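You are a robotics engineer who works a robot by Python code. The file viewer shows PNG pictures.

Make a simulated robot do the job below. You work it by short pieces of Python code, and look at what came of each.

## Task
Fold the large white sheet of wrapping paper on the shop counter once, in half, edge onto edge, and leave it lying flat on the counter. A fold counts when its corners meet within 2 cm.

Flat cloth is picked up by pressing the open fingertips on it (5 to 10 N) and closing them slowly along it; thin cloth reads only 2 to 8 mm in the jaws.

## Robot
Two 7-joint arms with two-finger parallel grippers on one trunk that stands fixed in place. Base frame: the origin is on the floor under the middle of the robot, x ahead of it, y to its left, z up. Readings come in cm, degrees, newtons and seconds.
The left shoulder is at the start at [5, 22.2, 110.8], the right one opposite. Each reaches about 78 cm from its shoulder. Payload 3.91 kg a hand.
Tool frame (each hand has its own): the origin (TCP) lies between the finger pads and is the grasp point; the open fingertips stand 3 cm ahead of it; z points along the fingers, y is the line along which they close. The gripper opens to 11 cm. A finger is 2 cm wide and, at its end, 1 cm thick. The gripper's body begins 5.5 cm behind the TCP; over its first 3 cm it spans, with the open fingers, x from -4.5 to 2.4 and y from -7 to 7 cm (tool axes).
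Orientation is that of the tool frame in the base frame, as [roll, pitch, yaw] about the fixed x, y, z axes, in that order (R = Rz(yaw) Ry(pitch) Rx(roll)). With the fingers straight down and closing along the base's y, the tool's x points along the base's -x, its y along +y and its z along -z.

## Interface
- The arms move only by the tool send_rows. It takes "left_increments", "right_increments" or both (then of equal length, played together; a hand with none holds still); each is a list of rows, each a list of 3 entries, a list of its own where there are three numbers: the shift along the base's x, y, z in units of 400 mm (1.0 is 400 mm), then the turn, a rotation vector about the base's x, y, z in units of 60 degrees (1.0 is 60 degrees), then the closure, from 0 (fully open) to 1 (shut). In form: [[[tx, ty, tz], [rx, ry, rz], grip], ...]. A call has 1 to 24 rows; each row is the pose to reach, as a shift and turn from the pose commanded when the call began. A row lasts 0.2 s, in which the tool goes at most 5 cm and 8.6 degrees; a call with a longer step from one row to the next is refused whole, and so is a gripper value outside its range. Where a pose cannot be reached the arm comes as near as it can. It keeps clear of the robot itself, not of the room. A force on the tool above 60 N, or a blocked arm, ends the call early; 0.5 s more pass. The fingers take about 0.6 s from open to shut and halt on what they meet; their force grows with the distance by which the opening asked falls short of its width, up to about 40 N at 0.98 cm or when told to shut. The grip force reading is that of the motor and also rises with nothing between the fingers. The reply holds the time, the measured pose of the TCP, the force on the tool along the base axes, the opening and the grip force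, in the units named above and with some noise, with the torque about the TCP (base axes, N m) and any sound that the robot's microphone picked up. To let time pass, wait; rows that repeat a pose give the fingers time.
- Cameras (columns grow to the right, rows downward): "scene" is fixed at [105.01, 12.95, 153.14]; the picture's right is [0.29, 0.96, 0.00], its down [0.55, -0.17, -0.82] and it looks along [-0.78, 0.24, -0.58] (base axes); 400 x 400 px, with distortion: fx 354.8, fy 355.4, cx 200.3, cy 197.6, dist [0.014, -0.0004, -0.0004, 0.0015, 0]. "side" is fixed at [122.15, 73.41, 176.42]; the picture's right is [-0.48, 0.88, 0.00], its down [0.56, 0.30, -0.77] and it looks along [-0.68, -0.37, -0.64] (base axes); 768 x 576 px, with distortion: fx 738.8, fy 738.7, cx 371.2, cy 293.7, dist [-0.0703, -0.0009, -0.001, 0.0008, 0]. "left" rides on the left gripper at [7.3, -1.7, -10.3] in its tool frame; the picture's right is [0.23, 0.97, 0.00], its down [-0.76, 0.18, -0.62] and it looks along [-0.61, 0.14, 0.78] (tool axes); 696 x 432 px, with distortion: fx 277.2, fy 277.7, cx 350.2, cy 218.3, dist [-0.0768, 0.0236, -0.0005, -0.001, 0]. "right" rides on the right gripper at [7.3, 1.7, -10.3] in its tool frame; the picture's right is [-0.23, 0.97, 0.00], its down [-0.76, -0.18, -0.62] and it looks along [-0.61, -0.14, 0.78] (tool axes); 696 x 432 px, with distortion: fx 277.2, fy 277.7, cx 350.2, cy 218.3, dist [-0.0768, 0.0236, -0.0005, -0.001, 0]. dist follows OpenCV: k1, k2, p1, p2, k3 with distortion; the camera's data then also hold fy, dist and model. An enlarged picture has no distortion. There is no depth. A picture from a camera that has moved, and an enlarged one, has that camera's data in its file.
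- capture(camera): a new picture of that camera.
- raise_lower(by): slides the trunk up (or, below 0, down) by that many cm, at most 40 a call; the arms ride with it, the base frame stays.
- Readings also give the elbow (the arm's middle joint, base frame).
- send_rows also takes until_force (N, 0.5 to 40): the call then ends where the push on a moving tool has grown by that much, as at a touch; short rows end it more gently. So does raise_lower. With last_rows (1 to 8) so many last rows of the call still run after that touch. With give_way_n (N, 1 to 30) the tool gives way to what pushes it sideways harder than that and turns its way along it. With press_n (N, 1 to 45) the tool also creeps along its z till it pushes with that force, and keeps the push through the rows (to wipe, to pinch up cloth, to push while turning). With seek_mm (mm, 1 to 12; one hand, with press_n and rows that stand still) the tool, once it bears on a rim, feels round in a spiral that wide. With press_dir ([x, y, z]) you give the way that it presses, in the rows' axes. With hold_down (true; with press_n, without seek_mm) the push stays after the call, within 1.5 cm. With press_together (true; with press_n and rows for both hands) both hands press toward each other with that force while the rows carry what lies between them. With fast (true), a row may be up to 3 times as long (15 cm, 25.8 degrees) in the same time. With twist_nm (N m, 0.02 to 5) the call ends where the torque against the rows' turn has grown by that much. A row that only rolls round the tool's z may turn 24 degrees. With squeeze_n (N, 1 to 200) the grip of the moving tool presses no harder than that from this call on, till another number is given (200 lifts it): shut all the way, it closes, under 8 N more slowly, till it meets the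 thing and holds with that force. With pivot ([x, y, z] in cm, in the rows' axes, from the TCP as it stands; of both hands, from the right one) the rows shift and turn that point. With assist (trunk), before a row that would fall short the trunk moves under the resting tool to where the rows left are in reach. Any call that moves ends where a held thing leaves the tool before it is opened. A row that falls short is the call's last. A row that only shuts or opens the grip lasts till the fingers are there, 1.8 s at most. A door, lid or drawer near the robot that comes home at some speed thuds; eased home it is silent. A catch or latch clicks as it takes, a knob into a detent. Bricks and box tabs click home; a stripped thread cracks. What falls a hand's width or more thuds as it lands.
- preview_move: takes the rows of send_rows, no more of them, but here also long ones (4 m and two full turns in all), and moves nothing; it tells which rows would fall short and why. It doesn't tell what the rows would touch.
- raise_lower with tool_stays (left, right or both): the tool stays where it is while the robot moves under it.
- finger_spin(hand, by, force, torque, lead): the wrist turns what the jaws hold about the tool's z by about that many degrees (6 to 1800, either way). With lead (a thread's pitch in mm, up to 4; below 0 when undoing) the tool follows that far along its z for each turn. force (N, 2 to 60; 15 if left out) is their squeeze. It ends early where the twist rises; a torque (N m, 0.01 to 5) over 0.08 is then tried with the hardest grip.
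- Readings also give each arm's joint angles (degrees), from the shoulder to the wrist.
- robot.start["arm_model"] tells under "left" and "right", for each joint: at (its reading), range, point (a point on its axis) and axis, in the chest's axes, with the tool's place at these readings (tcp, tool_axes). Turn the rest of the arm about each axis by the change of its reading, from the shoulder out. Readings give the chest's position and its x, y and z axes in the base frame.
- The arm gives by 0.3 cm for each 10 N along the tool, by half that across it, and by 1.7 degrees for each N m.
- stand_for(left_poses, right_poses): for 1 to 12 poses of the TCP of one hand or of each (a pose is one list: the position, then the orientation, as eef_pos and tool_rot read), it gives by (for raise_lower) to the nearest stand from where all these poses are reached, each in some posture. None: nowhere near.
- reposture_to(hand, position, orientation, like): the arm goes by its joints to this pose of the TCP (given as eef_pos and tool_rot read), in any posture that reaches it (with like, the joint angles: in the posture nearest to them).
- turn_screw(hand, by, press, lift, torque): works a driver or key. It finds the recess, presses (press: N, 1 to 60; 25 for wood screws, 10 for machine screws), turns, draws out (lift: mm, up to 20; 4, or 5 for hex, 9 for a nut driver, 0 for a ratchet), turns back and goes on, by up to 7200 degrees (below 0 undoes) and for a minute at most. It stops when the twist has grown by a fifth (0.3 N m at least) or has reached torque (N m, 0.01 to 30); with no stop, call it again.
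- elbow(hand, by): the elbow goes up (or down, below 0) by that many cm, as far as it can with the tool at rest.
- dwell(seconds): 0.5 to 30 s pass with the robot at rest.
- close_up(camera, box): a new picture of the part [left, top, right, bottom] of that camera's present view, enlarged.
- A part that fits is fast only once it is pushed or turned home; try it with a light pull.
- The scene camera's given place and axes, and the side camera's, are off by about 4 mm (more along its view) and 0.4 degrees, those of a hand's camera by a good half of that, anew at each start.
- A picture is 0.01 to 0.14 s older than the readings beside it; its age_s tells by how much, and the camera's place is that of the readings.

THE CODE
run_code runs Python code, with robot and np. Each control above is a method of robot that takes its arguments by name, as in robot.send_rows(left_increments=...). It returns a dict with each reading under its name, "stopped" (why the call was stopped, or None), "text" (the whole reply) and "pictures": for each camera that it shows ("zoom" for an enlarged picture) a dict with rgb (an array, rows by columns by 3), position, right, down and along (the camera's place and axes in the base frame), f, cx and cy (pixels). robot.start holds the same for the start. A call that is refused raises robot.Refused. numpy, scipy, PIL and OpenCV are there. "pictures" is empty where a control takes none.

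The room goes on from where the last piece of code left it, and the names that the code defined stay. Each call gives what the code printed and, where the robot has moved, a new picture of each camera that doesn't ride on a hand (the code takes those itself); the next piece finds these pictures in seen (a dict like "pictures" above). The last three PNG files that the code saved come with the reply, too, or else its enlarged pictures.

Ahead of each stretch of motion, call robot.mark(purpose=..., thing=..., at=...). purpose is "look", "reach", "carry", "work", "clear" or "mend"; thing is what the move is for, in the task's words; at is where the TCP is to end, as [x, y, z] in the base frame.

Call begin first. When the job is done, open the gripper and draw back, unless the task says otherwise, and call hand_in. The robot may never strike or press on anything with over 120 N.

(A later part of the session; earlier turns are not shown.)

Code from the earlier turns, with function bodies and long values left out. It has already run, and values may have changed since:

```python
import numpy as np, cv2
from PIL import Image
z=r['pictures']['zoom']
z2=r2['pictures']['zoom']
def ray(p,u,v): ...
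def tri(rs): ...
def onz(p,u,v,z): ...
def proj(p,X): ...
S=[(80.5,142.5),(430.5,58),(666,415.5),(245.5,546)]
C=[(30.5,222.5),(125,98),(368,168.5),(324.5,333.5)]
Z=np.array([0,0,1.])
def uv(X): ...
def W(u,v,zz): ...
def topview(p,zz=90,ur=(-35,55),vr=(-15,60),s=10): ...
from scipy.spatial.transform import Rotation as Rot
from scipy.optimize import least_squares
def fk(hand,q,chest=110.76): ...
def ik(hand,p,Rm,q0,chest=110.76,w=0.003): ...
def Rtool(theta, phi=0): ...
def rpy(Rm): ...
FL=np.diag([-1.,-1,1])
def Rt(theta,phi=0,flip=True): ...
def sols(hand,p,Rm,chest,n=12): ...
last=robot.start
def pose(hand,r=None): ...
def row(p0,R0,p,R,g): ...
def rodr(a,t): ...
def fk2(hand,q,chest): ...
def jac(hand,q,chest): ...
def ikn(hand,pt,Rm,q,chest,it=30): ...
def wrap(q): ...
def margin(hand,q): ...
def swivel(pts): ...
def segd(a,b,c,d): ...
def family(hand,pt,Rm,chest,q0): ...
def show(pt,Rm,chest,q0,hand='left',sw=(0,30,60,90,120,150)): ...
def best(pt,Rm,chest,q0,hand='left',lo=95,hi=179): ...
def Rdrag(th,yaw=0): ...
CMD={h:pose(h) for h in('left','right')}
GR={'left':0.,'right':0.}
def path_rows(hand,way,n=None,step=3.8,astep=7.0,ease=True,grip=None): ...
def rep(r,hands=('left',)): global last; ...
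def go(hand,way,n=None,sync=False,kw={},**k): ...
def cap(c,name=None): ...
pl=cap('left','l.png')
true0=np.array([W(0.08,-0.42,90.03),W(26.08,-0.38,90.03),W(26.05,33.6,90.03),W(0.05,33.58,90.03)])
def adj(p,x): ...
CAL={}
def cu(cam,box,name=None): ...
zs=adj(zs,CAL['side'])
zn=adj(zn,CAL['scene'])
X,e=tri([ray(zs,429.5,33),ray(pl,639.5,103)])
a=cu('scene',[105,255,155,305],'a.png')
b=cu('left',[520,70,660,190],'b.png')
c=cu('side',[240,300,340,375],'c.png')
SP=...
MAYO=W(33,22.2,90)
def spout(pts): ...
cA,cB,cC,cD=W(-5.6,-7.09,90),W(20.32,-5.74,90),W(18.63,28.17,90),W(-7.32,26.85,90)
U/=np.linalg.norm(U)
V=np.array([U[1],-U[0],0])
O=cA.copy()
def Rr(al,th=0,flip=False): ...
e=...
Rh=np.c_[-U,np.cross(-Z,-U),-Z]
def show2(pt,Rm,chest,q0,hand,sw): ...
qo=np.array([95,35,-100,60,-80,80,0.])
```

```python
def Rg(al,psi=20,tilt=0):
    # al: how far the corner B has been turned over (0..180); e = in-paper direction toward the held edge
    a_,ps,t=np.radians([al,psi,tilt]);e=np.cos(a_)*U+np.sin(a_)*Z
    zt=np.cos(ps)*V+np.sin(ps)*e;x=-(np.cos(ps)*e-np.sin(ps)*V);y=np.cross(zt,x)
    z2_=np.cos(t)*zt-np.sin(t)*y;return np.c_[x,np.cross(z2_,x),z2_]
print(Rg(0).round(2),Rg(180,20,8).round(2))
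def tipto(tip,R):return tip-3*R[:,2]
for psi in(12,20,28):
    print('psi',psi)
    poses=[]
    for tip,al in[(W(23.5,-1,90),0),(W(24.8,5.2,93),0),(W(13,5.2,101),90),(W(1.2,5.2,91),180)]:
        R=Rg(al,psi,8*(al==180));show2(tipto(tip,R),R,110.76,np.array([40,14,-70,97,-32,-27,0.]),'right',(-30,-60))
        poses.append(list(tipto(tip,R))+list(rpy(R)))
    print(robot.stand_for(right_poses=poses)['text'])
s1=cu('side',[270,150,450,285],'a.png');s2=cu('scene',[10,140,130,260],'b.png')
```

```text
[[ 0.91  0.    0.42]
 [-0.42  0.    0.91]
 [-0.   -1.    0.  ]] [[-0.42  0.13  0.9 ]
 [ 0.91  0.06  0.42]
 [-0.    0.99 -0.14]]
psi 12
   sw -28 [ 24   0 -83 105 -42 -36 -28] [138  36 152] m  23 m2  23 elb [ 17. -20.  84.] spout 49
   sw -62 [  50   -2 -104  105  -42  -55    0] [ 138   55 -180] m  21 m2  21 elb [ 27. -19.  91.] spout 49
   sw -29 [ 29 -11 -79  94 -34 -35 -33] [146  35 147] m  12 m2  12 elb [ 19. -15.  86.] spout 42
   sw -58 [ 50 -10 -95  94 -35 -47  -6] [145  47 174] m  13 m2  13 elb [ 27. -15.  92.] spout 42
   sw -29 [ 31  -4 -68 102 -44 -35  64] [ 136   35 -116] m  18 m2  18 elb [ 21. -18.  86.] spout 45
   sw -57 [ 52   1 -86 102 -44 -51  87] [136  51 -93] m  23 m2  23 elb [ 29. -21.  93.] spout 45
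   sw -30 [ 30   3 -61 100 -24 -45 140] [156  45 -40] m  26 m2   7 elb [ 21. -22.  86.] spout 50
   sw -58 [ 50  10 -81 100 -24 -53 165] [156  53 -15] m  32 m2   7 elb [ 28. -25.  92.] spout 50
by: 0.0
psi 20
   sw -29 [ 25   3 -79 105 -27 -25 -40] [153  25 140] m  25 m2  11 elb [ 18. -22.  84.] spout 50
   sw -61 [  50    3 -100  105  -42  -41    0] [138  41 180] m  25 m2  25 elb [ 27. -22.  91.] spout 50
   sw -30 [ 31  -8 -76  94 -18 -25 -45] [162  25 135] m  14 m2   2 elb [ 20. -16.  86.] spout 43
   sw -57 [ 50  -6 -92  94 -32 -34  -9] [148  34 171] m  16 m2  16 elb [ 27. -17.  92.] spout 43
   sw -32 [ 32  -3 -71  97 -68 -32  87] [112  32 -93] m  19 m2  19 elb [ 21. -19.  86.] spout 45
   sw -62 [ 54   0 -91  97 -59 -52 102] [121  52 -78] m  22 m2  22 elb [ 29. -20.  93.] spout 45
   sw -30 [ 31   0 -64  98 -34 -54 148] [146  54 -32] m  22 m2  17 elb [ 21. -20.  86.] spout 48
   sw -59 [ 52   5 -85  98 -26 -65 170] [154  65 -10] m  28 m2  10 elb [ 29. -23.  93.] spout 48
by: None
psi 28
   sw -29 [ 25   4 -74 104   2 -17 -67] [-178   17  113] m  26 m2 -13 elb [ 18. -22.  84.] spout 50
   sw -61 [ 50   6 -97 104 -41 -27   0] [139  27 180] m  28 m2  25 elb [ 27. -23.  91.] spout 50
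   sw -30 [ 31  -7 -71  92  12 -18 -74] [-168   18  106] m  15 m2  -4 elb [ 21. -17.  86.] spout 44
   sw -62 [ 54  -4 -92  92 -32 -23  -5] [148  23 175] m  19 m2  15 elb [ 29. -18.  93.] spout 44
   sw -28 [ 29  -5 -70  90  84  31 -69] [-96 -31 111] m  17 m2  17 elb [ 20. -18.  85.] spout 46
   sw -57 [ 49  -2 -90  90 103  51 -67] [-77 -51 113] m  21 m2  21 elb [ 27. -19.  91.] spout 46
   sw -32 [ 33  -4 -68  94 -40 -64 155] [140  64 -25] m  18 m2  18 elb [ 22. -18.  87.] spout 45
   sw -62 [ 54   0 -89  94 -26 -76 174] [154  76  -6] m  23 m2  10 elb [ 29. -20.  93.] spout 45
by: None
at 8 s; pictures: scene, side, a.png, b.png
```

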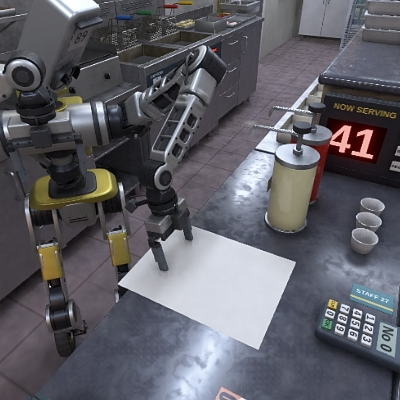

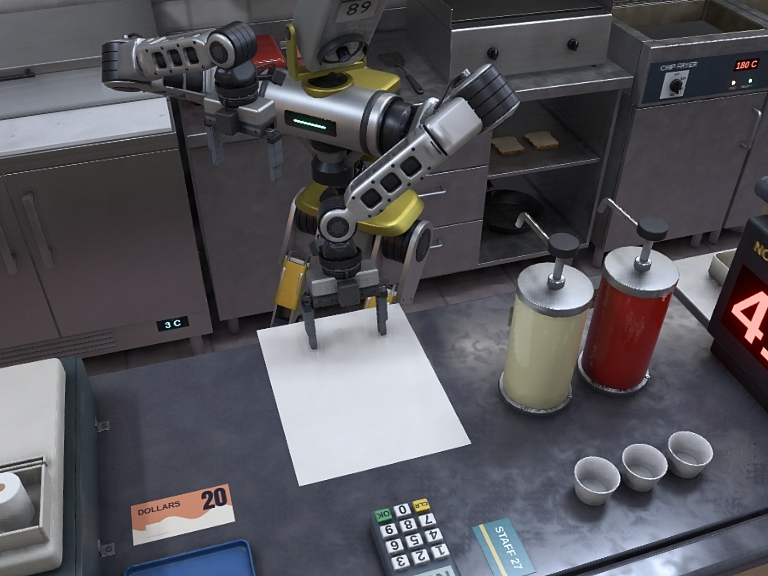

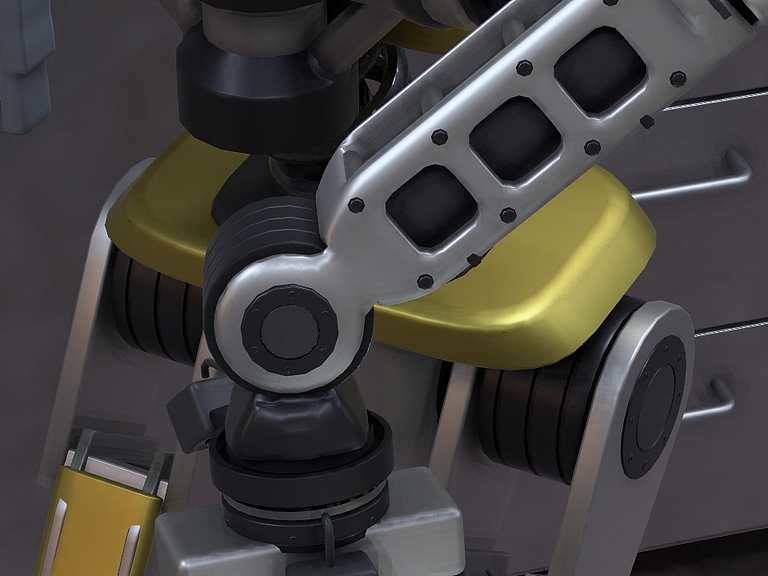

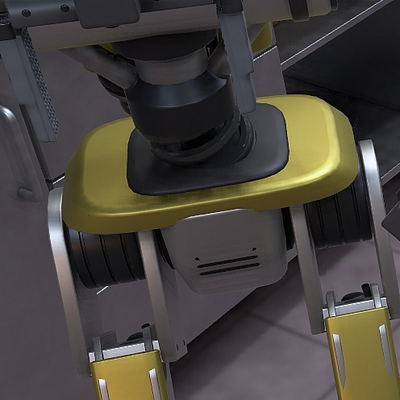

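```python
for psi in(8,12,16,20):
    o=[]
    for tip,al in[(W(23.5,-1,90),0),(W(24.8,5.2,93),0),(W(21,5.2,99),45),(W(13,5.2,101),90),(W(6,5.2,97),140),(W(1.2,5.2,91),180)]:
        R=Rg(al,psi,8*(al==180));o.append(robot.stand_for(right_poses=[list(tipto(tip,R))+list(rpy(R))])['by'])
    print(psi,o)
def sweep(hand,qa,qb,n=11):
    for t in np.linspace(0,1,n):
        q=qa+t*(qb-qa);p,R,pts,_=fk2(hand,q,110.76)
        hp=min(segd(pts[5],p+3*R[:,2],*s) for s in SP)
        print('  %.1f'%t,'tip',(p+3*R[:,2]).round(0),uv(p+3*R[:,2]).round(0),'z',R[:,2].round(2),'wr',pts[5].round(0),'elb',pts[3].round(0),'spout %.0f %.0f'%(spout(pts),hp))
qLn=np.array(last['left_joint angles']);qRn=np.array(last['right_joint angles'])
R=Rg(0,12);pR=tipto(W(21,-2.5,91),R)
F=family('right',pR,R,110.76,np.array([40,0,-90,105,-42,-45,-10.]));qRb=min(F,key=lambda t:abs(t[0]+50))[1];print(qRb.round(0));sweep('right',qRn,qRb)
p,R=CMD['left'];pl1=p+9*Z+np.array([-7,1,0])
qa=ikn('left',pl1,R,qLn,110.76)[0];print(qa.round(0))
for tg in[(36,27,104),(33,26,104)]:
    F=family('left',np.array(tg,float),Rh,110.76,np.array([125,45,-135,120,-80,70,0.]));qb=min(F,key=lambda t:abs(t[0]-105))[1];print(qb.round(0));sweep('left',qa,qb)
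```

```text
8 [0.0, 0.0, 0.0, 0.0, -20.0, 0.0]
12 [0.0, 0.0, 0.0, 0.0, -20.0, 0.0]
16 [0.0, 0.0, None, 0.0, -20.0, 0.0]
20 [0.0, 0.0, None, -30.0, -20.0, 0.0]
[ 44.   5. -97. 111. -41. -49.  -9.]
  0.0 tip [ 34.   2. 112.] [  3. -16. 112.] z [ 0.  0. -1.] wr [ 34.   2. 134.] elb [ 31. -25. 125.] spout 51 47
  0.1 tip [ 33.   7. 108.] [  8. -13. 108.] z [-0.15  0.22 -0.96] wr [ 36.   2. 129.] elb [ 33. -25. 122.] spout 49 42
  0.2 tip [ 31.  12. 105.] [ 13. -10. 105.] z [-0.29  0.42 -0.86] wr [ 37.   3. 123.] elb [ 34. -25. 118.] spout 47 38
  0.3 tip [ 29.  17. 103.] [ 18.  -8. 103.] z [-0.39  0.61 -0.69] wr [ 37.   4. 118.] elb [ 34. -25. 114.] spout 46 34
  0.4 tip [ 27.  21. 102.] [ 22.  -7. 102.] z [-0.42  0.76 -0.49] wr [ 37.   4. 113.] elb [ 35. -24. 110.] spout 45 31
  0.5 tip [ 27.  24. 102.] [ 24.  -5. 102.] z [-0.39  0.88 -0.27] wr [ 35.   5. 108.] elb [ 34. -24. 106.] spout 45 28
  0.6 tip [ 27.  26. 101.] [ 25.  -3. 101.] z [-0.27  0.96 -0.08] wr [ 33.   5. 103.] elb [ 33. -24. 102.] spout 45 26
  0.7 tip [ 28.  27. 100.] [ 25.  -2. 100.] z [-0.09  0.99  0.06] wr [30.  5. 99.] elb [ 32. -24.  99.] spout 46 26
  0.8 tip [30. 27. 98.] [24. -1. 98.] z [0.12 0.99 0.12] wr [27.  5. 96.] elb [ 30. -23.  95.] spout 48 27
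  0.9 tip [31. 26. 95.] [23. -1. 95.] z [0.35 0.93 0.1 ] wr [23.  5. 93.] elb [ 28. -23.  92.] spout 49 30
  1.0 tip [31. 23. 91.] [21. -3. 91.] z [0.54 0.84 0.  ] wr [19.  5. 91.] elb [ 26. -23.  89.] spout 51 34
[-17. 135.  26. 129. -66.  68. -81.]
[ 142.   61. -126.  118.  -65.   89.    4.]
  0.0 tip [35. 27. 99.] [20.  3. 99.] z [ 0.15  0.15 -0.98] wr [ 32.  24. 121.] elb [ 13.  43. 131.] spout 21 24
  0.1 tip [ 35.  32. 101.] [ 25.   6. 101.] z [ 0.18  0.11 -0.98] wr [ 31.  30. 123.] elb [  7.  46. 129.] spout 19 18
  0.2 tip [ 33.  36. 101.] [ 28.   8. 101.] z [ 0.21  0.01 -0.98] wr [ 29.  35. 123.] elb [  3.  48. 126.] spout 15 13
  0.3 tip [ 33.  37. 100.] [ 29.   8. 100.] z [ 0.22 -0.12 -0.97] wr [ 28.  39. 121.] elb [  1.  50. 121.] spout 12 11
  0.4 tip [33. 35. 99.] [28.  7. 99.] z [ 0.22 -0.26 -0.94] wr [ 28.  41. 119.] elb [  1.  51. 117.] spout 10 9
  0.5 tip [33. 33. 98.] [26.  6. 98.] z [ 0.19 -0.37 -0.91] wr [ 29.  41. 118.] elb [  3.  52. 113.] spout 9 9
  0.6 tip [34. 29. 97.] [23.  4. 97.] z [ 0.13 -0.43 -0.89] wr [ 31.  39. 117.] elb [  7.  52. 111.] spout 9 11
  0.7 tip [35. 26. 98.] [20.  2. 98.] z [ 0.06 -0.42 -0.9 ] wr [ 34.  36. 117.] elb [ 10.  52. 111.] spout 9 14
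  0.8 tip [35. 25. 98.] [19.  1. 98.] z [ 0.01 -0.34 -0.94] wr [ 35.  32. 119.] elb [ 14.  51. 114.] spout 10 18
  0.9 tip [36. 25. 99.] [19.  2. 99.] z [-0.01 -0.19 -0.98] wr [ 36.  29. 121.] elb [ 16.  49. 118.] spout 11 22
  1.0 tip [ 36.  27. 101.] [ 20.   4. 101.] z [ 0. -0. -1.] wr [ 36.  27. 123.] elb [ 16.  47. 123.] spout 14 23
[ 145.   63. -126.  124.  -64.   90.    9.]
  0.0 tip [35. 27. 99.] [20.  3. 99.] z [ 0.15  0.15 -0.98] wr [ 32.  24. 121.] elb [ 13.  43. 131.] spout 21 24
  0.1 tip [ 34.  32. 101.] [ 25.   6. 101.] z [ 0.18  0.11 -0.98] wr [ 30.  30. 123.] elb [  7.  45. 129.] spout 19 18
  0.2 tip [ 33.  35. 101.] [ 28.   7. 101.] z [ 0.2   0.02 -0.98] wr [ 28.  35. 123.] elb [  3.  48. 126.] spout 16 14
  0.3 tip [ 32.  36. 100.] [ 29.   7. 100.] z [ 0.22 -0.11 -0.97] wr [ 27.  38. 122.] elb [  1.  50. 121.] spout 13 12
  0.4 tip [32. 34. 99.] [28.  6. 99.] z [ 0.21 -0.25 -0.94] wr [ 27.  40. 120.] elb [  1.  51. 117.] spout 11 11
  0.5 tip [32. 32. 98.] [26.  4. 98.] z [ 0.18 -0.36 -0.91] wr [ 28.  39. 118.] elb [  3.  52. 113.] spout 10 11
  0.6 tip [33. 28. 98.] [23.  2. 98.] z [ 0.12 -0.42 -0.9 ] wr [ 30.  37. 118.] elb [  6.  52. 111.] spout 10 12
  0.7 tip [33. 25. 98.] [21.  0. 98.] z [ 0.06 -0.41 -0.91] wr [ 32.  34. 118.] elb [  9.  52. 112.] spout 11 15
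  0.8 tip [33. 24. 99.] [20. -1. 99.] z [ 0.01 -0.33 -0.94] wr [ 33.  31. 119.] elb [ 13.  51. 114.] spout 11 19
  0.9 tip [33. 24. 99.] [20. -1. 99.] z [-0.01 -0.19 -0.98] wr [ 33.  28. 121.] elb [ 15.  50. 117.] spout 11 22
  1.0 tip [ 33.  26. 101.] [ 21.   1. 101.] z [ 0. -0. -1.] wr [ 33.  26. 123.] elb [ 14.  48. 122.] spout 14 23
at 8 s; pictures: scene, side
```

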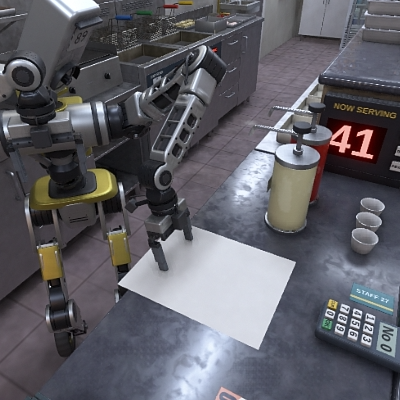

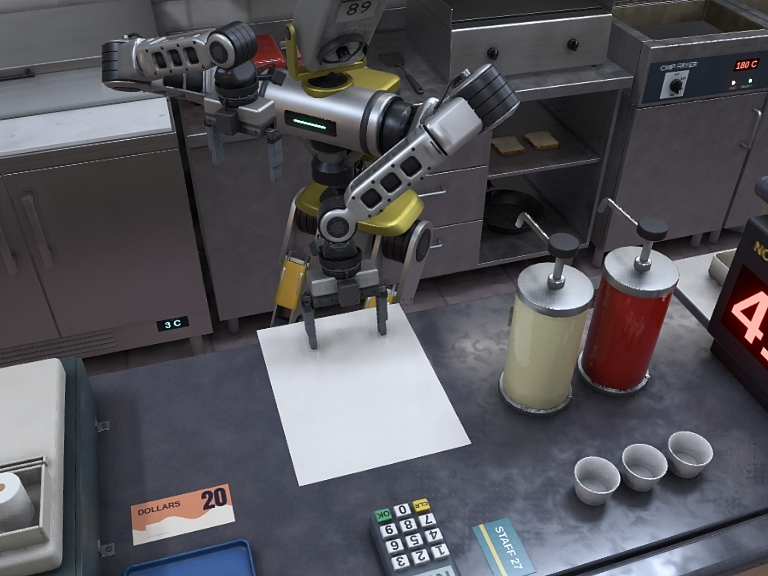

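```python
p,R=CMD['left'];pl1=p+10*Z+np.array([-9,0,0])
way=[(p+3*Z+np.array([-0.5,0,0]),R,0),(pl1,R,0)]
print(robot.preview_move(left_increments=path_rows('left',way,6))['text'])
robot.mark(purpose='clear',thing='sheet of wrapping paper',at=pl1.round(1).tolist())
r=go('left',way,6)
qa=np.array(r['left_joint angles'])
for tg,sw in[((33,25,105),105),((35,24,105),100)]:
    F=family('left',np.array(tg,float),Rh,110.76,np.array([125,45,-135,120,-80,70,0.]));qb=min(F,key=lambda t:abs(t[0]-sw))[1];print(qb.round(0));sweep('left',qa,qb)
```

```text
every row is in reach
t 9.8 stopped None
left tcp [ 20.81   0.33 102.97] tip [ 20.8    0.96 100.04] rot [-179.9, 12.1, -135.0] F [-0.5, 0.3, 0.6] w 11.01 gf 0.0
  q [-22.1 126.6  38.6 132.2 -69.5  78.6 -75. ] elbow [13.47, 45.47, 127.58] chest 110.72 spout 19.1
[ 145.   61. -125.  124.  -62.   90.   10.]
  0.0 tip [ 33.  26. 100.] [ 21.   1. 100.] z [ 0.15  0.15 -0.98] wr [ 30.  23. 122.] elb [ 13.  45. 128.] spout 19 25
  0.1 tip [ 33.  31. 101.] [ 25.   4. 101.] z [ 0.16  0.11 -0.98] wr [ 29.  28. 123.] elb [  8.  48. 126.] spout 19 20
  0.2 tip [ 32.  33. 101.] [ 27.   5. 101.] z [ 0.17  0.02 -0.99] wr [ 28.  33. 123.] elb [  5.  49. 123.] spout 17 16
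  0.3 tip [ 31.  33. 100.] [ 28.   5. 100.] z [ 0.18 -0.11 -0.98] wr [ 27.  36. 122.] elb [  3.  51. 119.] spout 15 14
  0.4 tip [ 31.  32. 100.] [ 27.   4. 100.] z [ 0.17 -0.24 -0.95] wr [ 28.  37. 121.] elb [  3.  52. 115.] spout 13 13
  0.5 tip [32. 29. 99.] [25.  2. 99.] z [ 0.14 -0.35 -0.93] wr [ 29.  37. 119.] elb [  5.  52. 112.] spout 12 13
  0.6 tip [32. 26. 99.] [22.  1. 99.] z [ 0.09 -0.4  -0.91] wr [ 30.  35. 119.] elb [  8.  52. 111.] spout 11 15
  0.7 tip [33. 24. 99.] [20. -1. 99.] z [ 0.03 -0.39 -0.92] wr [ 32.  32. 120.] elb [ 12.  51. 112.] spout 11 18
  0.8 tip [ 33.  22. 100.] [ 19.  -2. 100.] z [-0.01 -0.3  -0.95] wr [ 33.  29. 121.] elb [ 14.  50. 114.] spout 10 21
  0.9 tip [ 33.  23. 101.] [ 19.  -2. 101.] z [-0.02 -0.17 -0.99] wr [ 33.  27. 122.] elb [ 16.  49. 118.] spout 12 24
  1.0 tip [ 33.  25. 102.] [ 21.   0. 102.] z [ 0. -0. -1.] wr [ 33.  25. 124.] elb [ 15.  48. 123.] spout 15 24
[ 133.   60. -112.  120.  -65.   93.   12.]
  0.0 tip [ 33.  26. 100.] [ 21.   1. 100.] z [ 0.15  0.15 -0.98] wr [ 30.  23. 122.] elb [ 13.  45. 128.] spout 19 25
  0.1 tip [ 33.  30. 101.] [ 24.   4. 101.] z [ 0.16  0.11 -0.98] wr [ 29.  28. 123.] elb [  9.  48. 126.] spout 19 20
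  0.2 tip [ 32.  33. 101.] [ 27.   5. 101.] z [ 0.17  0.02 -0.98] wr [ 28.  33. 123.] elb [  5.  49. 123.] spout 17 16
  0.3 tip [ 32.  34. 101.] [ 28.   5. 101.] z [ 0.18 -0.1  -0.98] wr [ 28.  36. 122.] elb [  3.  51. 119.] spout 14 14
  0.4 tip [ 32.  33. 100.] [ 27.   5. 100.] z [ 0.17 -0.22 -0.96] wr [ 28.  38. 121.] elb [  4.  52. 115.] spout 12 13
  0.5 tip [33. 30. 99.] [25.  4. 99.] z [ 0.14 -0.32 -0.94] wr [ 29.  38. 120.] elb [  5.  52. 112.] spout 11 13
  0.6 tip [33. 28. 99.] [22.  2. 99.] z [ 0.1  -0.38 -0.92] wr [ 31.  36. 119.] elb [  9.  52. 111.] spout 10 14
  0.7 tip [34. 25. 99.] [20.  1. 99.] z [ 0.04 -0.37 -0.93] wr [ 33.  33. 120.] elb [ 12.  51. 111.] spout 10 17
  0.8 tip [ 34.  23. 100.] [ 18.  -0. 100.] z [-0.   -0.3  -0.95] wr [ 34.  30. 121.] elb [ 15.  50. 113.] spout 10 21
  0.9 tip [ 35.  23. 101.] [ 18.  -1. 101.] z [-0.02 -0.17 -0.98] wr [ 35.  26. 122.] elb [ 17.  49. 117.] spout 11 24
  1.0 tip [ 35.  24. 102.] [ 18.   1. 102.] z [ 0. -0. -1.] wr [ 35.  24. 124.] elb [ 18.  47. 121.] spout 13 25
at 10 s; pictures: scene, side
```

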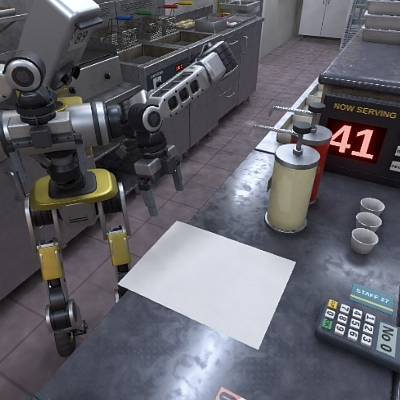

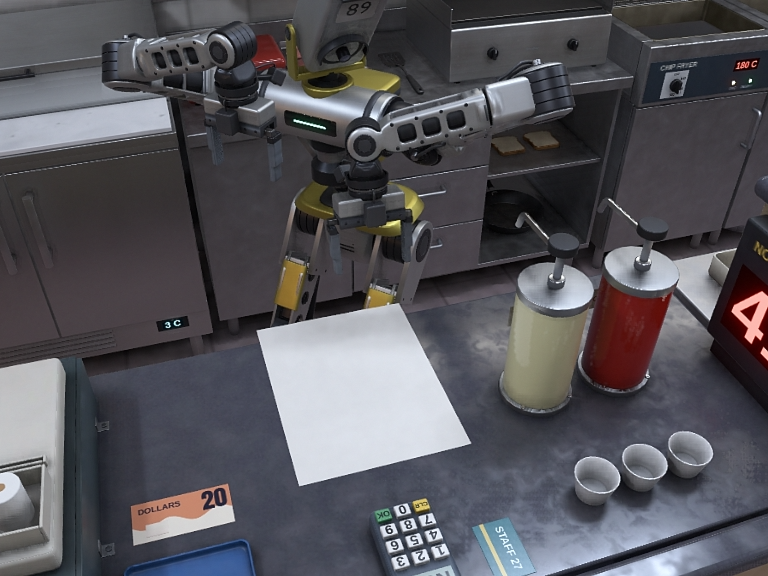

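```python
tg=np.array([34.5,24,105.])
F=family('left',tg,Rh,110.76,np.array([125,45,-135,120,-80,70,0.]));qb=min(F,key=lambda t:abs(t[0]-103))[1];print(qb.round(0))
robot.mark(purpose='reach',thing='right edge of the sheet of wrapping paper',at=W(-0.5,19.5,93.2).round(1).tolist())
try:
    r=robot.reposture_to(hand='left',position=tg.tolist(),orientation=rpy(Rh).tolist(),like=qb.tolist());rep(r);print(r['text'][:300]);CMD['left']=pose('left',r)
except robot.Refused as e:print('refused',e)
```

```text
[ 138.   59. -118.  121.  -63.   91.   11.]
t 15.4 stopped None
left tcp [ 18.78   0.45 105.01] tip [ 18.78   0.46 102.01] rot [-179.8, 0.1, -45.0] F [0.4, -0.9, -0.6] w 11.01 gf 0.0
  q [ 133.5   60.1 -112.7  120.9  -64.5   93.3   12.2] elbow [17.19, 47.13, 121.34] chest 110.75 spout 13.6
clock: 15.4
left_eef_pos: [34.57, 24.01, 105.01]
left_tool_rot: [-179.8, 0.1, -45.0]
left_ft_force: [0.4, -0.9, -0.6]
left_ft_torque: [0.01, 0.04, 0.02]
left_gripper_width: 11.01
left_gripper_force: 0.0
left_joint angles: [133.5, 60.1, -112.7, 120.9, -64.5, 93.3, 12.2]
left_elbow: [17.19, 47.13, 121
at 15 s; pictures: scene, side
```

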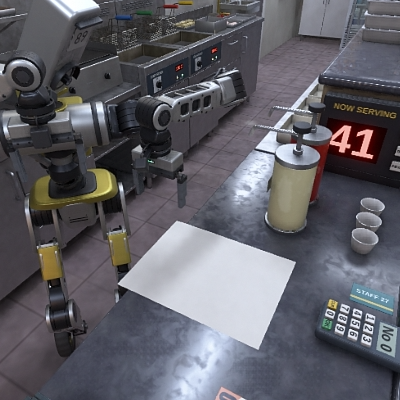

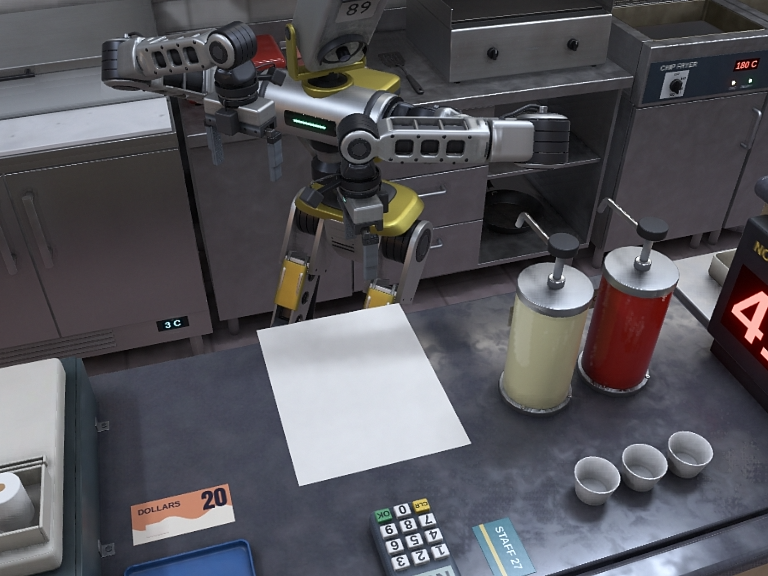

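```python
def Rl(lean=0,back=0):
    # fingers down, jaws along V, camera on the -U side; lean: wrist toward +U; back: wrist toward -V
    return Rot.from_rotvec(np.cross(Z,-V)*np.radians(back)).as_matrix()@Rot.from_rotvec(np.cross(Z,U)*np.radians(lean)).as_matrix()@Rh
Rp=Rl(5);tgt=tipto(W(-0.3,19,91.0),Rp)
way=[(W(7,8.5,101),Rl(3),0.3),(tgt,Rp,0.545)]
rows=path_rows('left',way,11)
print(robot.preview_move(left_increments=rows)['text'])
robot.mark(purpose='reach',thing='right edge of the sheet of wrapping paper',at=tgt.round(1).tolist())
r=go('left',way,11)
pl=cap('left','l.png');s1=cu('side',[235,370,335,445],'a.png')
```

```text
every row is in reach
t 18.0 stopped None
left tcp [-1.000e-02  1.895e+01  9.391e+01] tip [-0.28 18.93 90.92] rot [179.7, -5.1, -44.7] F [-0.7, 0.1, -0.3] w 4.98 gf 0.1
  q [ 101.2   25.5 -112.5   49.   -68.4   79.2  -24.6] elbow [32.51, 33.3, 115.56] chest 110.77 spout 15.8
at 18 s; pictures: scene, side, l.png, a.png
```

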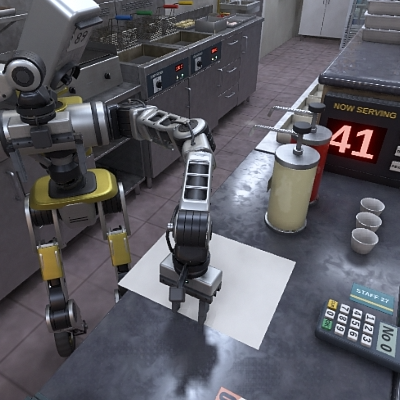

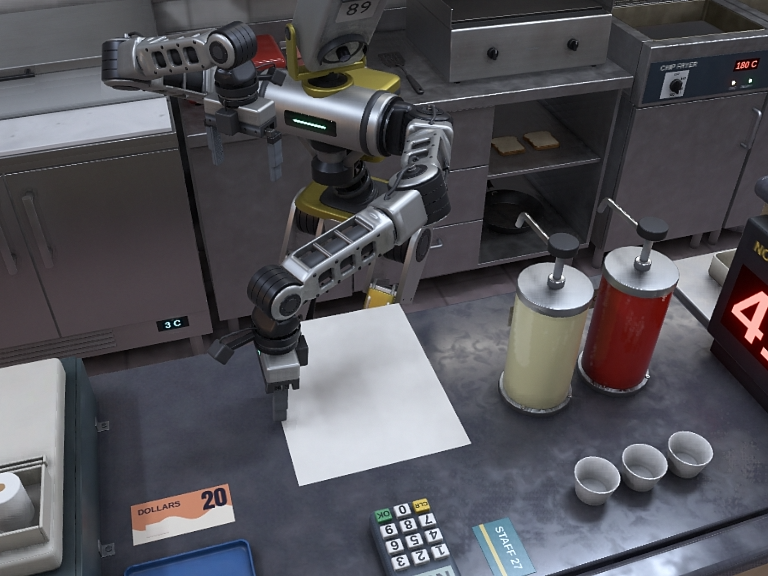

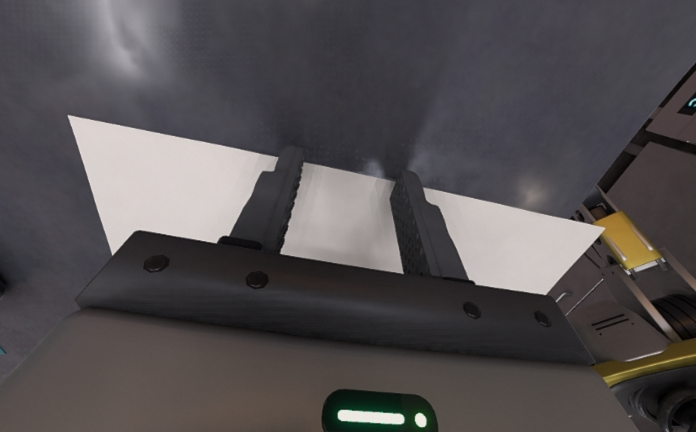

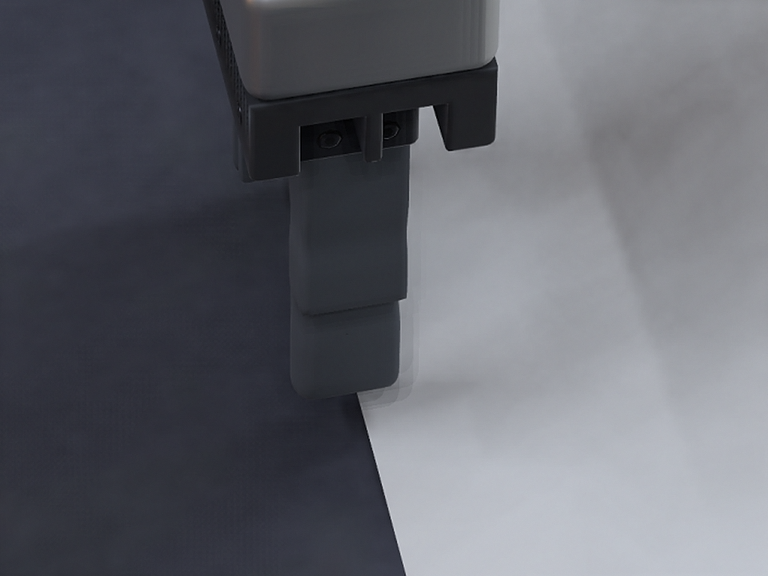

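```python
print('D',uv(onz(pl,68,115,90.03)).round(2),'A',uv(onz(pl,604.5,228,89.9)).round(2))
p,R=CMD['left']
robot.mark(purpose='work',thing='right edge of the sheet of wrapping paper (pin it down)',at=(p-0.85*Z).round(1).tolist())
rows=[[[0,0,-d/40],[0,0,0],GR['left']] for d in(0.3,0.55,0.7,0.7,0.7)]
r=robot.send_rows(left_increments=rows,press_n=7,press_dir=[0,0,-1],hold_down=True);rep(r);print(r['left_ft_torque']);CMD['left']=pose('left',r)
qRn=np.array(r['right_joint angles'])
PSI=12
R=Rg(0,PSI);pR=tipto(W(21,-4,90.5),R)
F=family('right',pR,R,110.76,np.array([40,0,-90,105,-42,-45,-10.]));qRb=min(F,key=lambda t:abs(t[0]+48))[1];print(qRb.round(0))
for t in np.linspace(0.5,1,11):
    p_,R_,pts,_=fk2('right',qRn+t*(qRb-qRn),110.76)
    print(round(t,2),[uv(p_+R_@np.array(x)).round(1) for x in[(0,6,3),(0,-6,3),(7.3,1.7,-10.3)]])
```

```text
D [-6.000e-02  3.414e+01  9.003e+01] A [ 0.17 -0.18 89.9 ]
t 19.1 stopped None
left tcp [-2.000e-02  1.896e+01  9.320e+01] tip [-0.29 18.96 90.21] rot [180.0, -5.2, -44.7] F [-1.2, 0.3, 8.4] w 4.98 gf 0.0
  q [ 100.3   25.6 -112.5   49.4  -68.9   78.1  -24.4] elbow [32.45, 33.26, 115.18] chest 110.91 spout 15.7
[0.1, 0.05, -0.02]
[ 43.   7. -98. 113. -43. -50.  -9.]
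0.5 [array([2.180e+01, 1.000e-01, 1.009e+02]), array([ 26.2, -11.1, 100.7]), array([ 13.5,  -8. , 111.6])]
0.55 [array([ 22.1,   0.6, 100. ]), array([ 27.5, -10.1, 101.3]), array([ 13.1,  -7.5, 110. ])]
0.6 [array([22.3,  0.9, 98.9]), array([ 28.2,  -9.1, 101.9]), array([ 12.5,  -7.3, 108.2])]
0.65 [array([22.3,  1.1, 97.6]), array([ 28.5,  -8. , 102.4]), array([ 12. ,  -7.2, 106.2])]
0.7 [array([22.1,  1.1, 96.2]), array([ 28.4,  -6.9, 102.7]), array([ 11.4,  -7.4, 104. ])]
0.75 [array([21.9,  0.9, 94.6]), array([ 27.8,  -5.8, 102.6]), array([ 10.9,  -7.9, 101.6])]
0.8 [array([21.7,  0.5, 92.8]), array([ 26.8,  -4.9, 102.2]), array([10.6, -8.8, 99.1])]
0.85 [array([21.5, -0.2, 90.9]), array([ 25.6,  -4.2, 101.4]), array([10.4, -9.9, 96.5])]
0.9 [array([21.2, -1.2, 88.8]), array([ 24.2,  -3.7, 100.2]), array([ 10.4, -11.4,  93.8])]
0.95 [array([21.1, -2.4, 86.7]), array([22.6, -3.7, 98.5]), array([ 10.6, -13.3,  91.3])]
1.0 [array([21. , -4. , 84.5]), array([21. , -4. , 96.5]), array([ 11.1, -15.5,  88.8])]
at 19 s; pictures: scene, side
```

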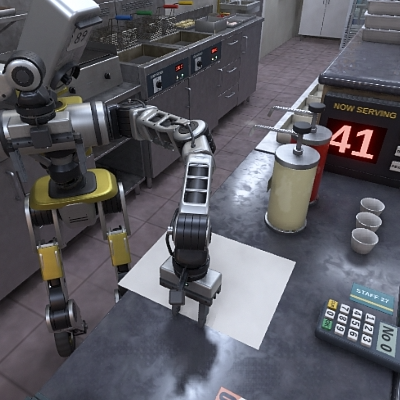

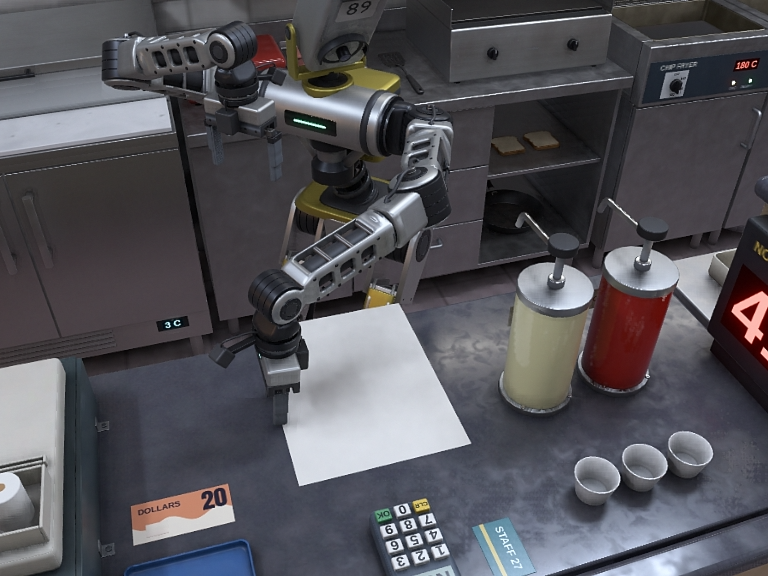

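```python
R=Rg(0,PSI);pR=tipto(W(20,-6.5,91.5),R)
F=family('right',pR,R,110.76,np.array([40,0,-90,105,-42,-45,-10.]));qRb=min(F,key=lambda t:abs(t[0]+48))[1];print(qRb.round(0))
worst=-99
for t in np.linspace(0.5,1,41):
    p_,R_,pts,_=fk2('right',qRn+t*(qRb-qRn),110.76)
    f=uv(p_+R_@np.array((0,6,3)))
    if 87.5<f[2]<92.5:worst=max(worst,f[1])
print('nearest v of lower finger at paper level',worst)
if worst<-1.8:
    robot.mark(purpose='reach',thing='near left corner of the sheet of wrapping paper',at=tipto(W(24.7,5.2,93),R).round(1).tolist())
    try:
        r=robot.reposture_to(hand='right',position=pR.tolist(),orientation=rpy(R).tolist(),like=qRb.tolist());rep(r,('left','right'));CMD['right']=pose('right',r)
        pr=cap('right','r.png')
    except robot.Refused as e:print('refused',e)
```

```text
[ 34.  12. -92. 120. -42. -46. -20.]
nearest v of lower finger at paper level -2.394008397149248
t 23.5 stopped None
left tcp [-2.000e-02  1.896e+01  9.321e+01] tip [-0.29 18.96 90.22] rot [180.0, -5.2, -44.7] F [-0.5, 0.4, 7.0] w 4.98 gf 0.1
  q [ 100.3   25.6 -112.5   49.4  -68.9   78.1  -24.4] elbow [32.45, 33.26, 115.18] chest 110.91 spout 15.7
right tcp [19.36 -9.49 91.48] tip [19.98 -6.55 91.47] rot [-90.1, -0.1, -33.0] F [-0.9, -0.5, 0.4] w 11.0 gf 0.1
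  q [  55.4    8.2 -109.3  119.9  -42.   -61.2    1.3] elbow [28.98, -24.68, 93.34] chest 110.91
at 24 s; pictures: scene, side, r.png
```

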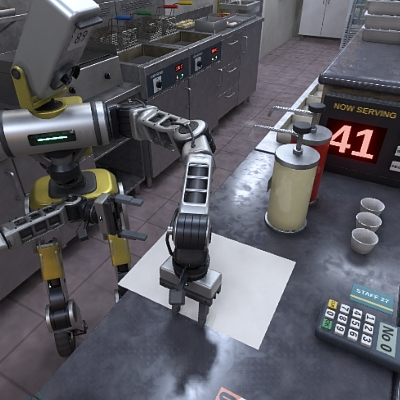

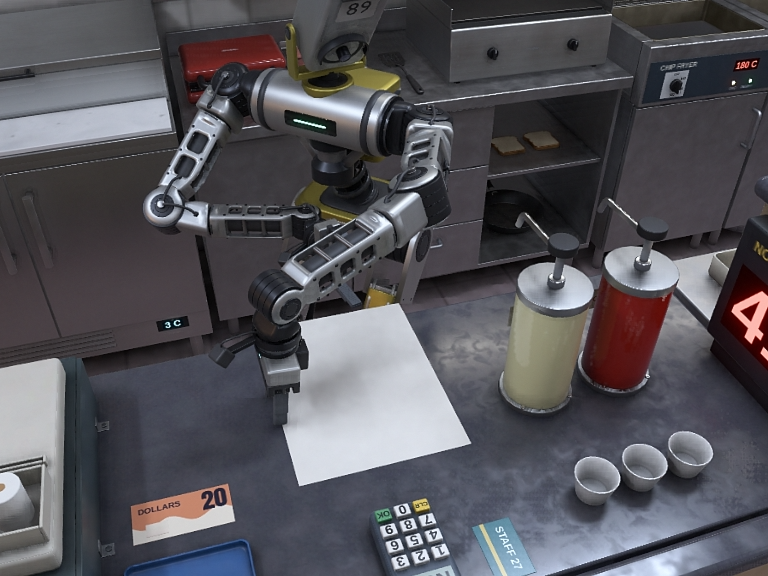

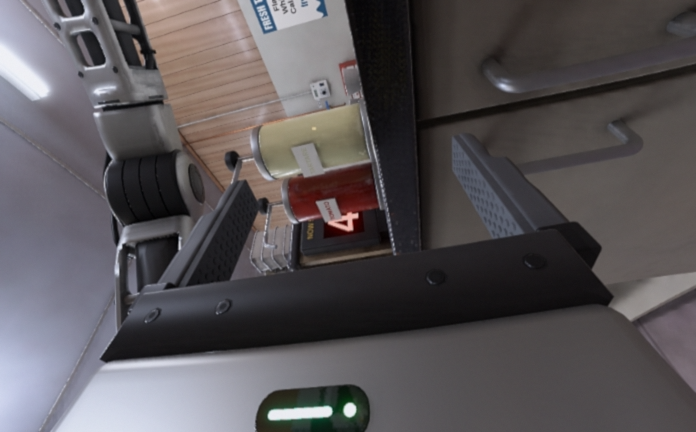

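```python
from scipy.optimize import minimize
def elastica(al,pos,l=5.5,L=23.0,N=46,th0=None):
    ds=L/N;a_=np.radians(al)
    if th0 is None:th0=np.linspace(0,a_,N)
    def f(th):
        t=np.r_[0,th,a_];d=np.diff(t);E=l**3/2*(d**2).sum()/ds;g=l**3/ds*(d[:-1]-d[1:])
        x=0.7+np.cumsum(np.cos(th))*ds;y=np.cumsum(np.sin(th))*ds
        neg=np.minimum(y,0);E+=y.sum()*ds+100*(neg**2).sum();gy=ds+200*neg;gx=np.zeros(N)
        if pos is not None:
            E+=100*((x[-1]-pos[0])**2+(y[-1]-pos[1])**2);gx[-1]+=200*(x[-1]-pos[0]);gy[-1]+=200*(y[-1]-pos[1])
        g+=ds*(np.cos(th)*np.cumsum(gy[::-1])[::-1]-np.sin(th)*np.cumsum(gx[::-1])[::-1]);return E,g
    th=minimize(f,th0,jac=True,method='L-BFGS-B',options=dict(maxiter=5000,maxfun=20000)).x
    x=0.7+np.cumsum(np.cos(th))*ds;y=np.cumsum(np.sin(th))*ds;k=np.diff(np.r_[0,th,a_])/ds
    return th,x,y,k,(None if pos is None else 200*(np.array(pos)-[x[-1],y[-1]]))
ARC=[(0,24.7,3.0),(20,23.8,5.5),(45,21.3,8.7),(70,17.8,10.8),(95,13.6,11.2),(120,9.4,9.8),(145,5.7,7.2),(165,3.0,4.3),(180,1.3,1.1)]
im=np.full((450,900,3),255,np.uint8);th=None
for al,u,h in ARC:
    e=np.array([np.cos(np.radians(al)),np.sin(np.radians(al))]);pos=np.array([u,h])-1.0*e
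    _,xn,yn,_,_=elastica(al,None,th0=th)
    th,x,y,k,F=elastica(al,pos,th0=th)
    print(al,'free end',(np.array([xn[-1],yn[-1]])+e).round(1),'Rmin %.1f at s=%.1f'%(1/np.abs(k).max(),0.7+0.5*np.abs(k).argmax()),'F',F.round(1),'top %.1f'%y.max(),'nose %.1f'%x.max())
    cv2.polylines(im,[np.c_[60+30*np.r_[0.7,x,pos[0]+2.3*e[0]],420-30*np.r_[0,y,pos[1]+2.3*e[1]]].astype(np.int32)],False,(0,0,200),1)
cv2.rectangle(im,(int(60-30*1.3),420),(int(60+30*.7),int(420-30*8.5)),(0,0,0),1);cv2.rectangle(im,(0,int(420-30*8.5)),(int(60+30*4.9),0),(0,0,0),1)
Image.fromarray(im).save('e.png')
p0,R0=CMD['right']
ins=[(W(23.6,0,90.0),0),(W(24.1,2.3,91.2),0),(W(24.7,5.2,93.0),0)]
way=[(tipto(t,Rg(0,PSI)),Rg(0,PSI)) for t,_ in ins]+[(tipto(W(u,5.2,90+h),Rg(al,PSI,8*max(0,(al-120)/60))),Rg(al,PSI,8*max(0,(al-120)/60))) for al,u,h in ARC[1:]]
print(robot.preview_move(right_increments=[row(p0,R0,w[0],w[1],0.73) for w in way])['text'])
```

```text
0 free end [24.7 -0. ] Rmin 6.3 at s=23.7 F [54.2 19.7] top 2.9 nose 23.4
20 free end [24.6  1. ] Rmin 12.3 at s=23.7 F [21.3 16.7] top 5.1 nose 22.8
45 free end [24.   2.6] Rmin 9.5 at s=13.7 F [ 0.2 10.4] top 7.9 nose 20.6
70 free end [22.8  4.2] Rmin 5.7 at s=14.2 F [-5.6  5.7] top 9.8 nose 17.5
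95 free end [21.1  5.6] Rmin 3.7 at s=14.7 F [-8.1 -0.2] top 10.2 nose 15.1
120 free end [18.9  6.6] Rmin 2.7 at s=14.7 F [-7.4 -6. ] top 9.0 nose 14.4
145 free end [16.5  7.1] Rmin 2.2 at s=14.2 F [-4.2 -9. ] top 6.7 nose 13.6
165 free end [14.4  7.1] Rmin 2.0 at s=13.7 F [-0.8 -9.3] top 4.6 nose 12.6
180 free end [12.8  6.8] Rmin 1.8 at s=12.7 F [ 2.5 -8.9] top 4.1 nose 11.5
every row is in reach
at 24 s; pictures: scene, side, e.png
```

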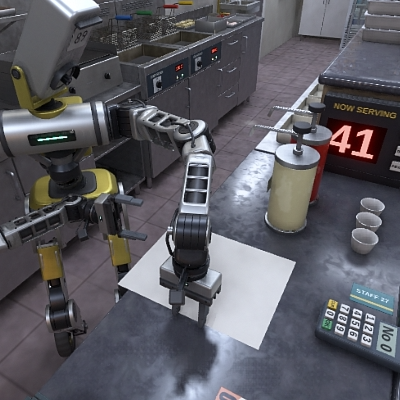

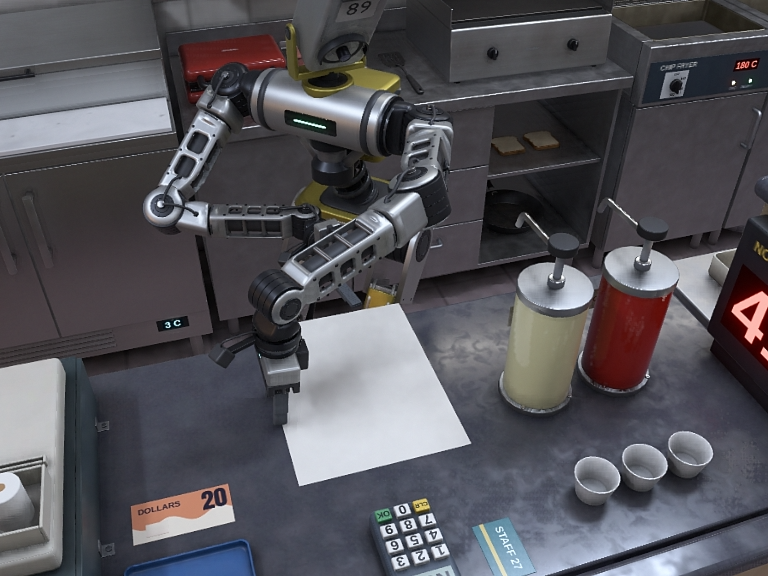

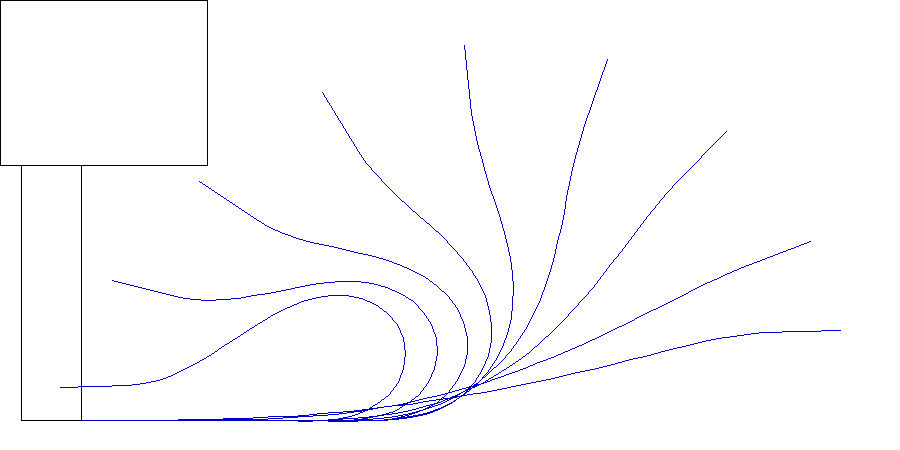

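```python
R=Rg(0,PSI);g=1-2.6/11
tips=[(20.5,-5.8,91.3,0.25),(21.7,-4.2,90.7,0.55),(22.8,-2.5,90.2,g),(23.4,-0.9,89.95,g),(23.7,0.6,90.0,g),(23.9,1.6,90.5,g),(24.0,2.1,91.4,g),(24.05,2.25,92.3,g),(24.1,2.6,92.8,g),(24.3,3.6,92.9,g),(24.5,4.6,92.9,g),(24.6,5.2,92.85,g)]
p0,R0=CMD['right']
rows=[row(p0,R0,tipto(W(*t[:3]),R),R,t[3]) for t in tips]
print(robot.preview_move(right_increments=rows)['text'])
tgt=tipto(W(*tips[-1][:3]),R)
robot.mark(purpose='reach',thing='near left corner of the sheet of wrapping paper',at=tgt.round(1).tolist())
r=robot.send_rows(right_increments=rows);rep(r,('left','right'));CMD['right']=(tgt,R) if not r['stopped'] else pose('right',r);GR['right']=g
pr=cap('right','r.png');s1=cu('side',[330,260,450,350],'a.png');s2=cu('scene',[135,180,225,270],'b.png')
```

```text
every row is in reach
t 26.3 stopped None
left tcp [-2.000e-02  1.896e+01  9.321e+01] tip [-0.29 18.96 90.22] rot [180.0, -5.1, -44.6] F [-0.9, 0.8, 7.0] w 4.98 gf 0.0
  q [ 100.3   25.6 -112.5   49.4  -68.9   78.1  -24.4] elbow [32.45, 33.26, 115.18] chest 110.92 spout 15.7
right tcp [24.04  2.19 92.97] tip [24.66  5.12 92.97] rot [-90.0, 0.1, -33.0] F [0.1, 0.2, -1.2] w 2.63 gf 0.1
  q [  57.2  -10.8 -101.1   93.4  -33.9  -50.9    2.4] elbow [28.93, -14.78, 94.74] chest 110.92
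at 26 s; pictures: scene, side, r.png, a.png, b.png
```

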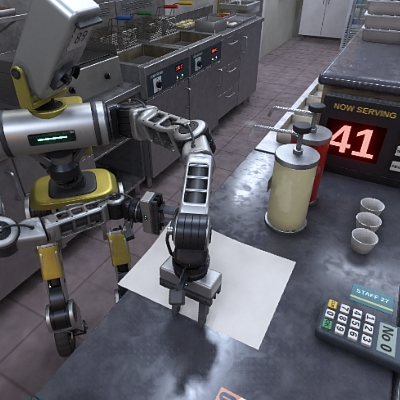

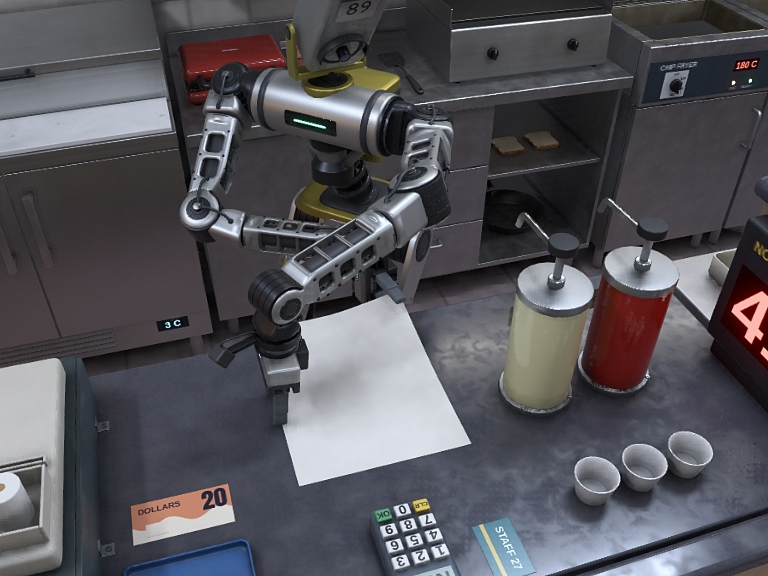

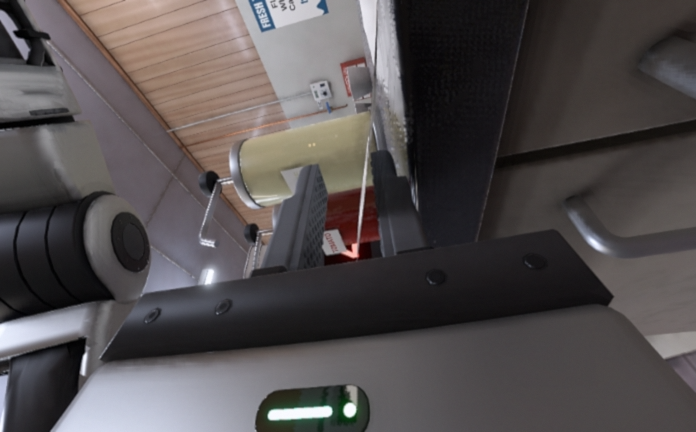

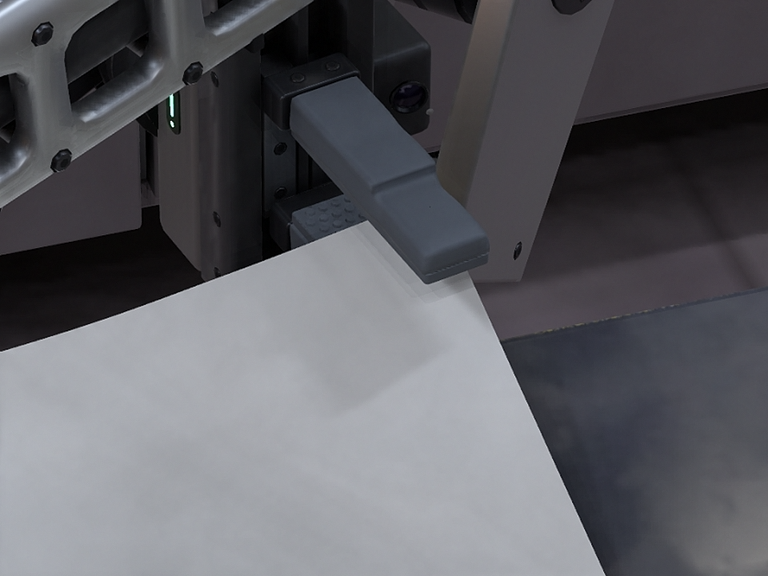

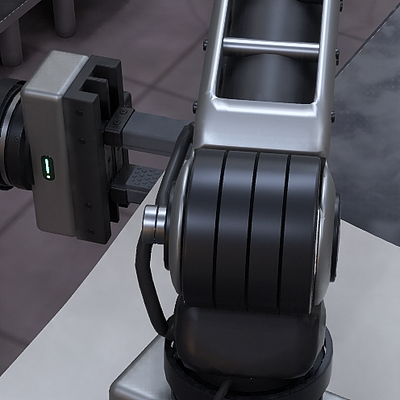

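```python
robot.mark(purpose='reach',thing='near left corner of the sheet of wrapping paper',at=CMD['right'][0].round(1).tolist())
r=robot.send_rows(right_increments=[[[0,0,0],[0,0,0],1.0]]);rep(r,('left','right'));GR['right']=1.0
pr=cap('right','r.png');s1=cu('side',[330,260,450,350],'a.png');s2=cu('side',[230,280,530,505],'b.png')
```

```text
t 26.9 stopped None
left tcp [-2.000e-02  1.896e+01  9.321e+01] tip [-0.3  18.96 90.22] rot [-179.9, -5.3, -44.6] F [-0.3, 0.3, 6.5] w 4.98 gf 0.0
  q [ 100.4   25.6 -112.5   49.4  -68.9   78.1  -24.4] elbow [32.45, 33.26, 115.18] chest 110.86 spout 15.7
right tcp [23.97  2.19 92.99] tip [24.59  5.12 92.99] rot [-90.0, 0.0, -33.0] F [-0.7, 0.3, 0.0] w 0.16 gf 40.2
  q [  58.1  -10.8 -101.6   93.5  -33.6  -51.4    3.2] elbow [29.29, -14.66, 95.16] chest 110.86
at 27 s; pictures: scene, side, r.png, a.png, b.png
```

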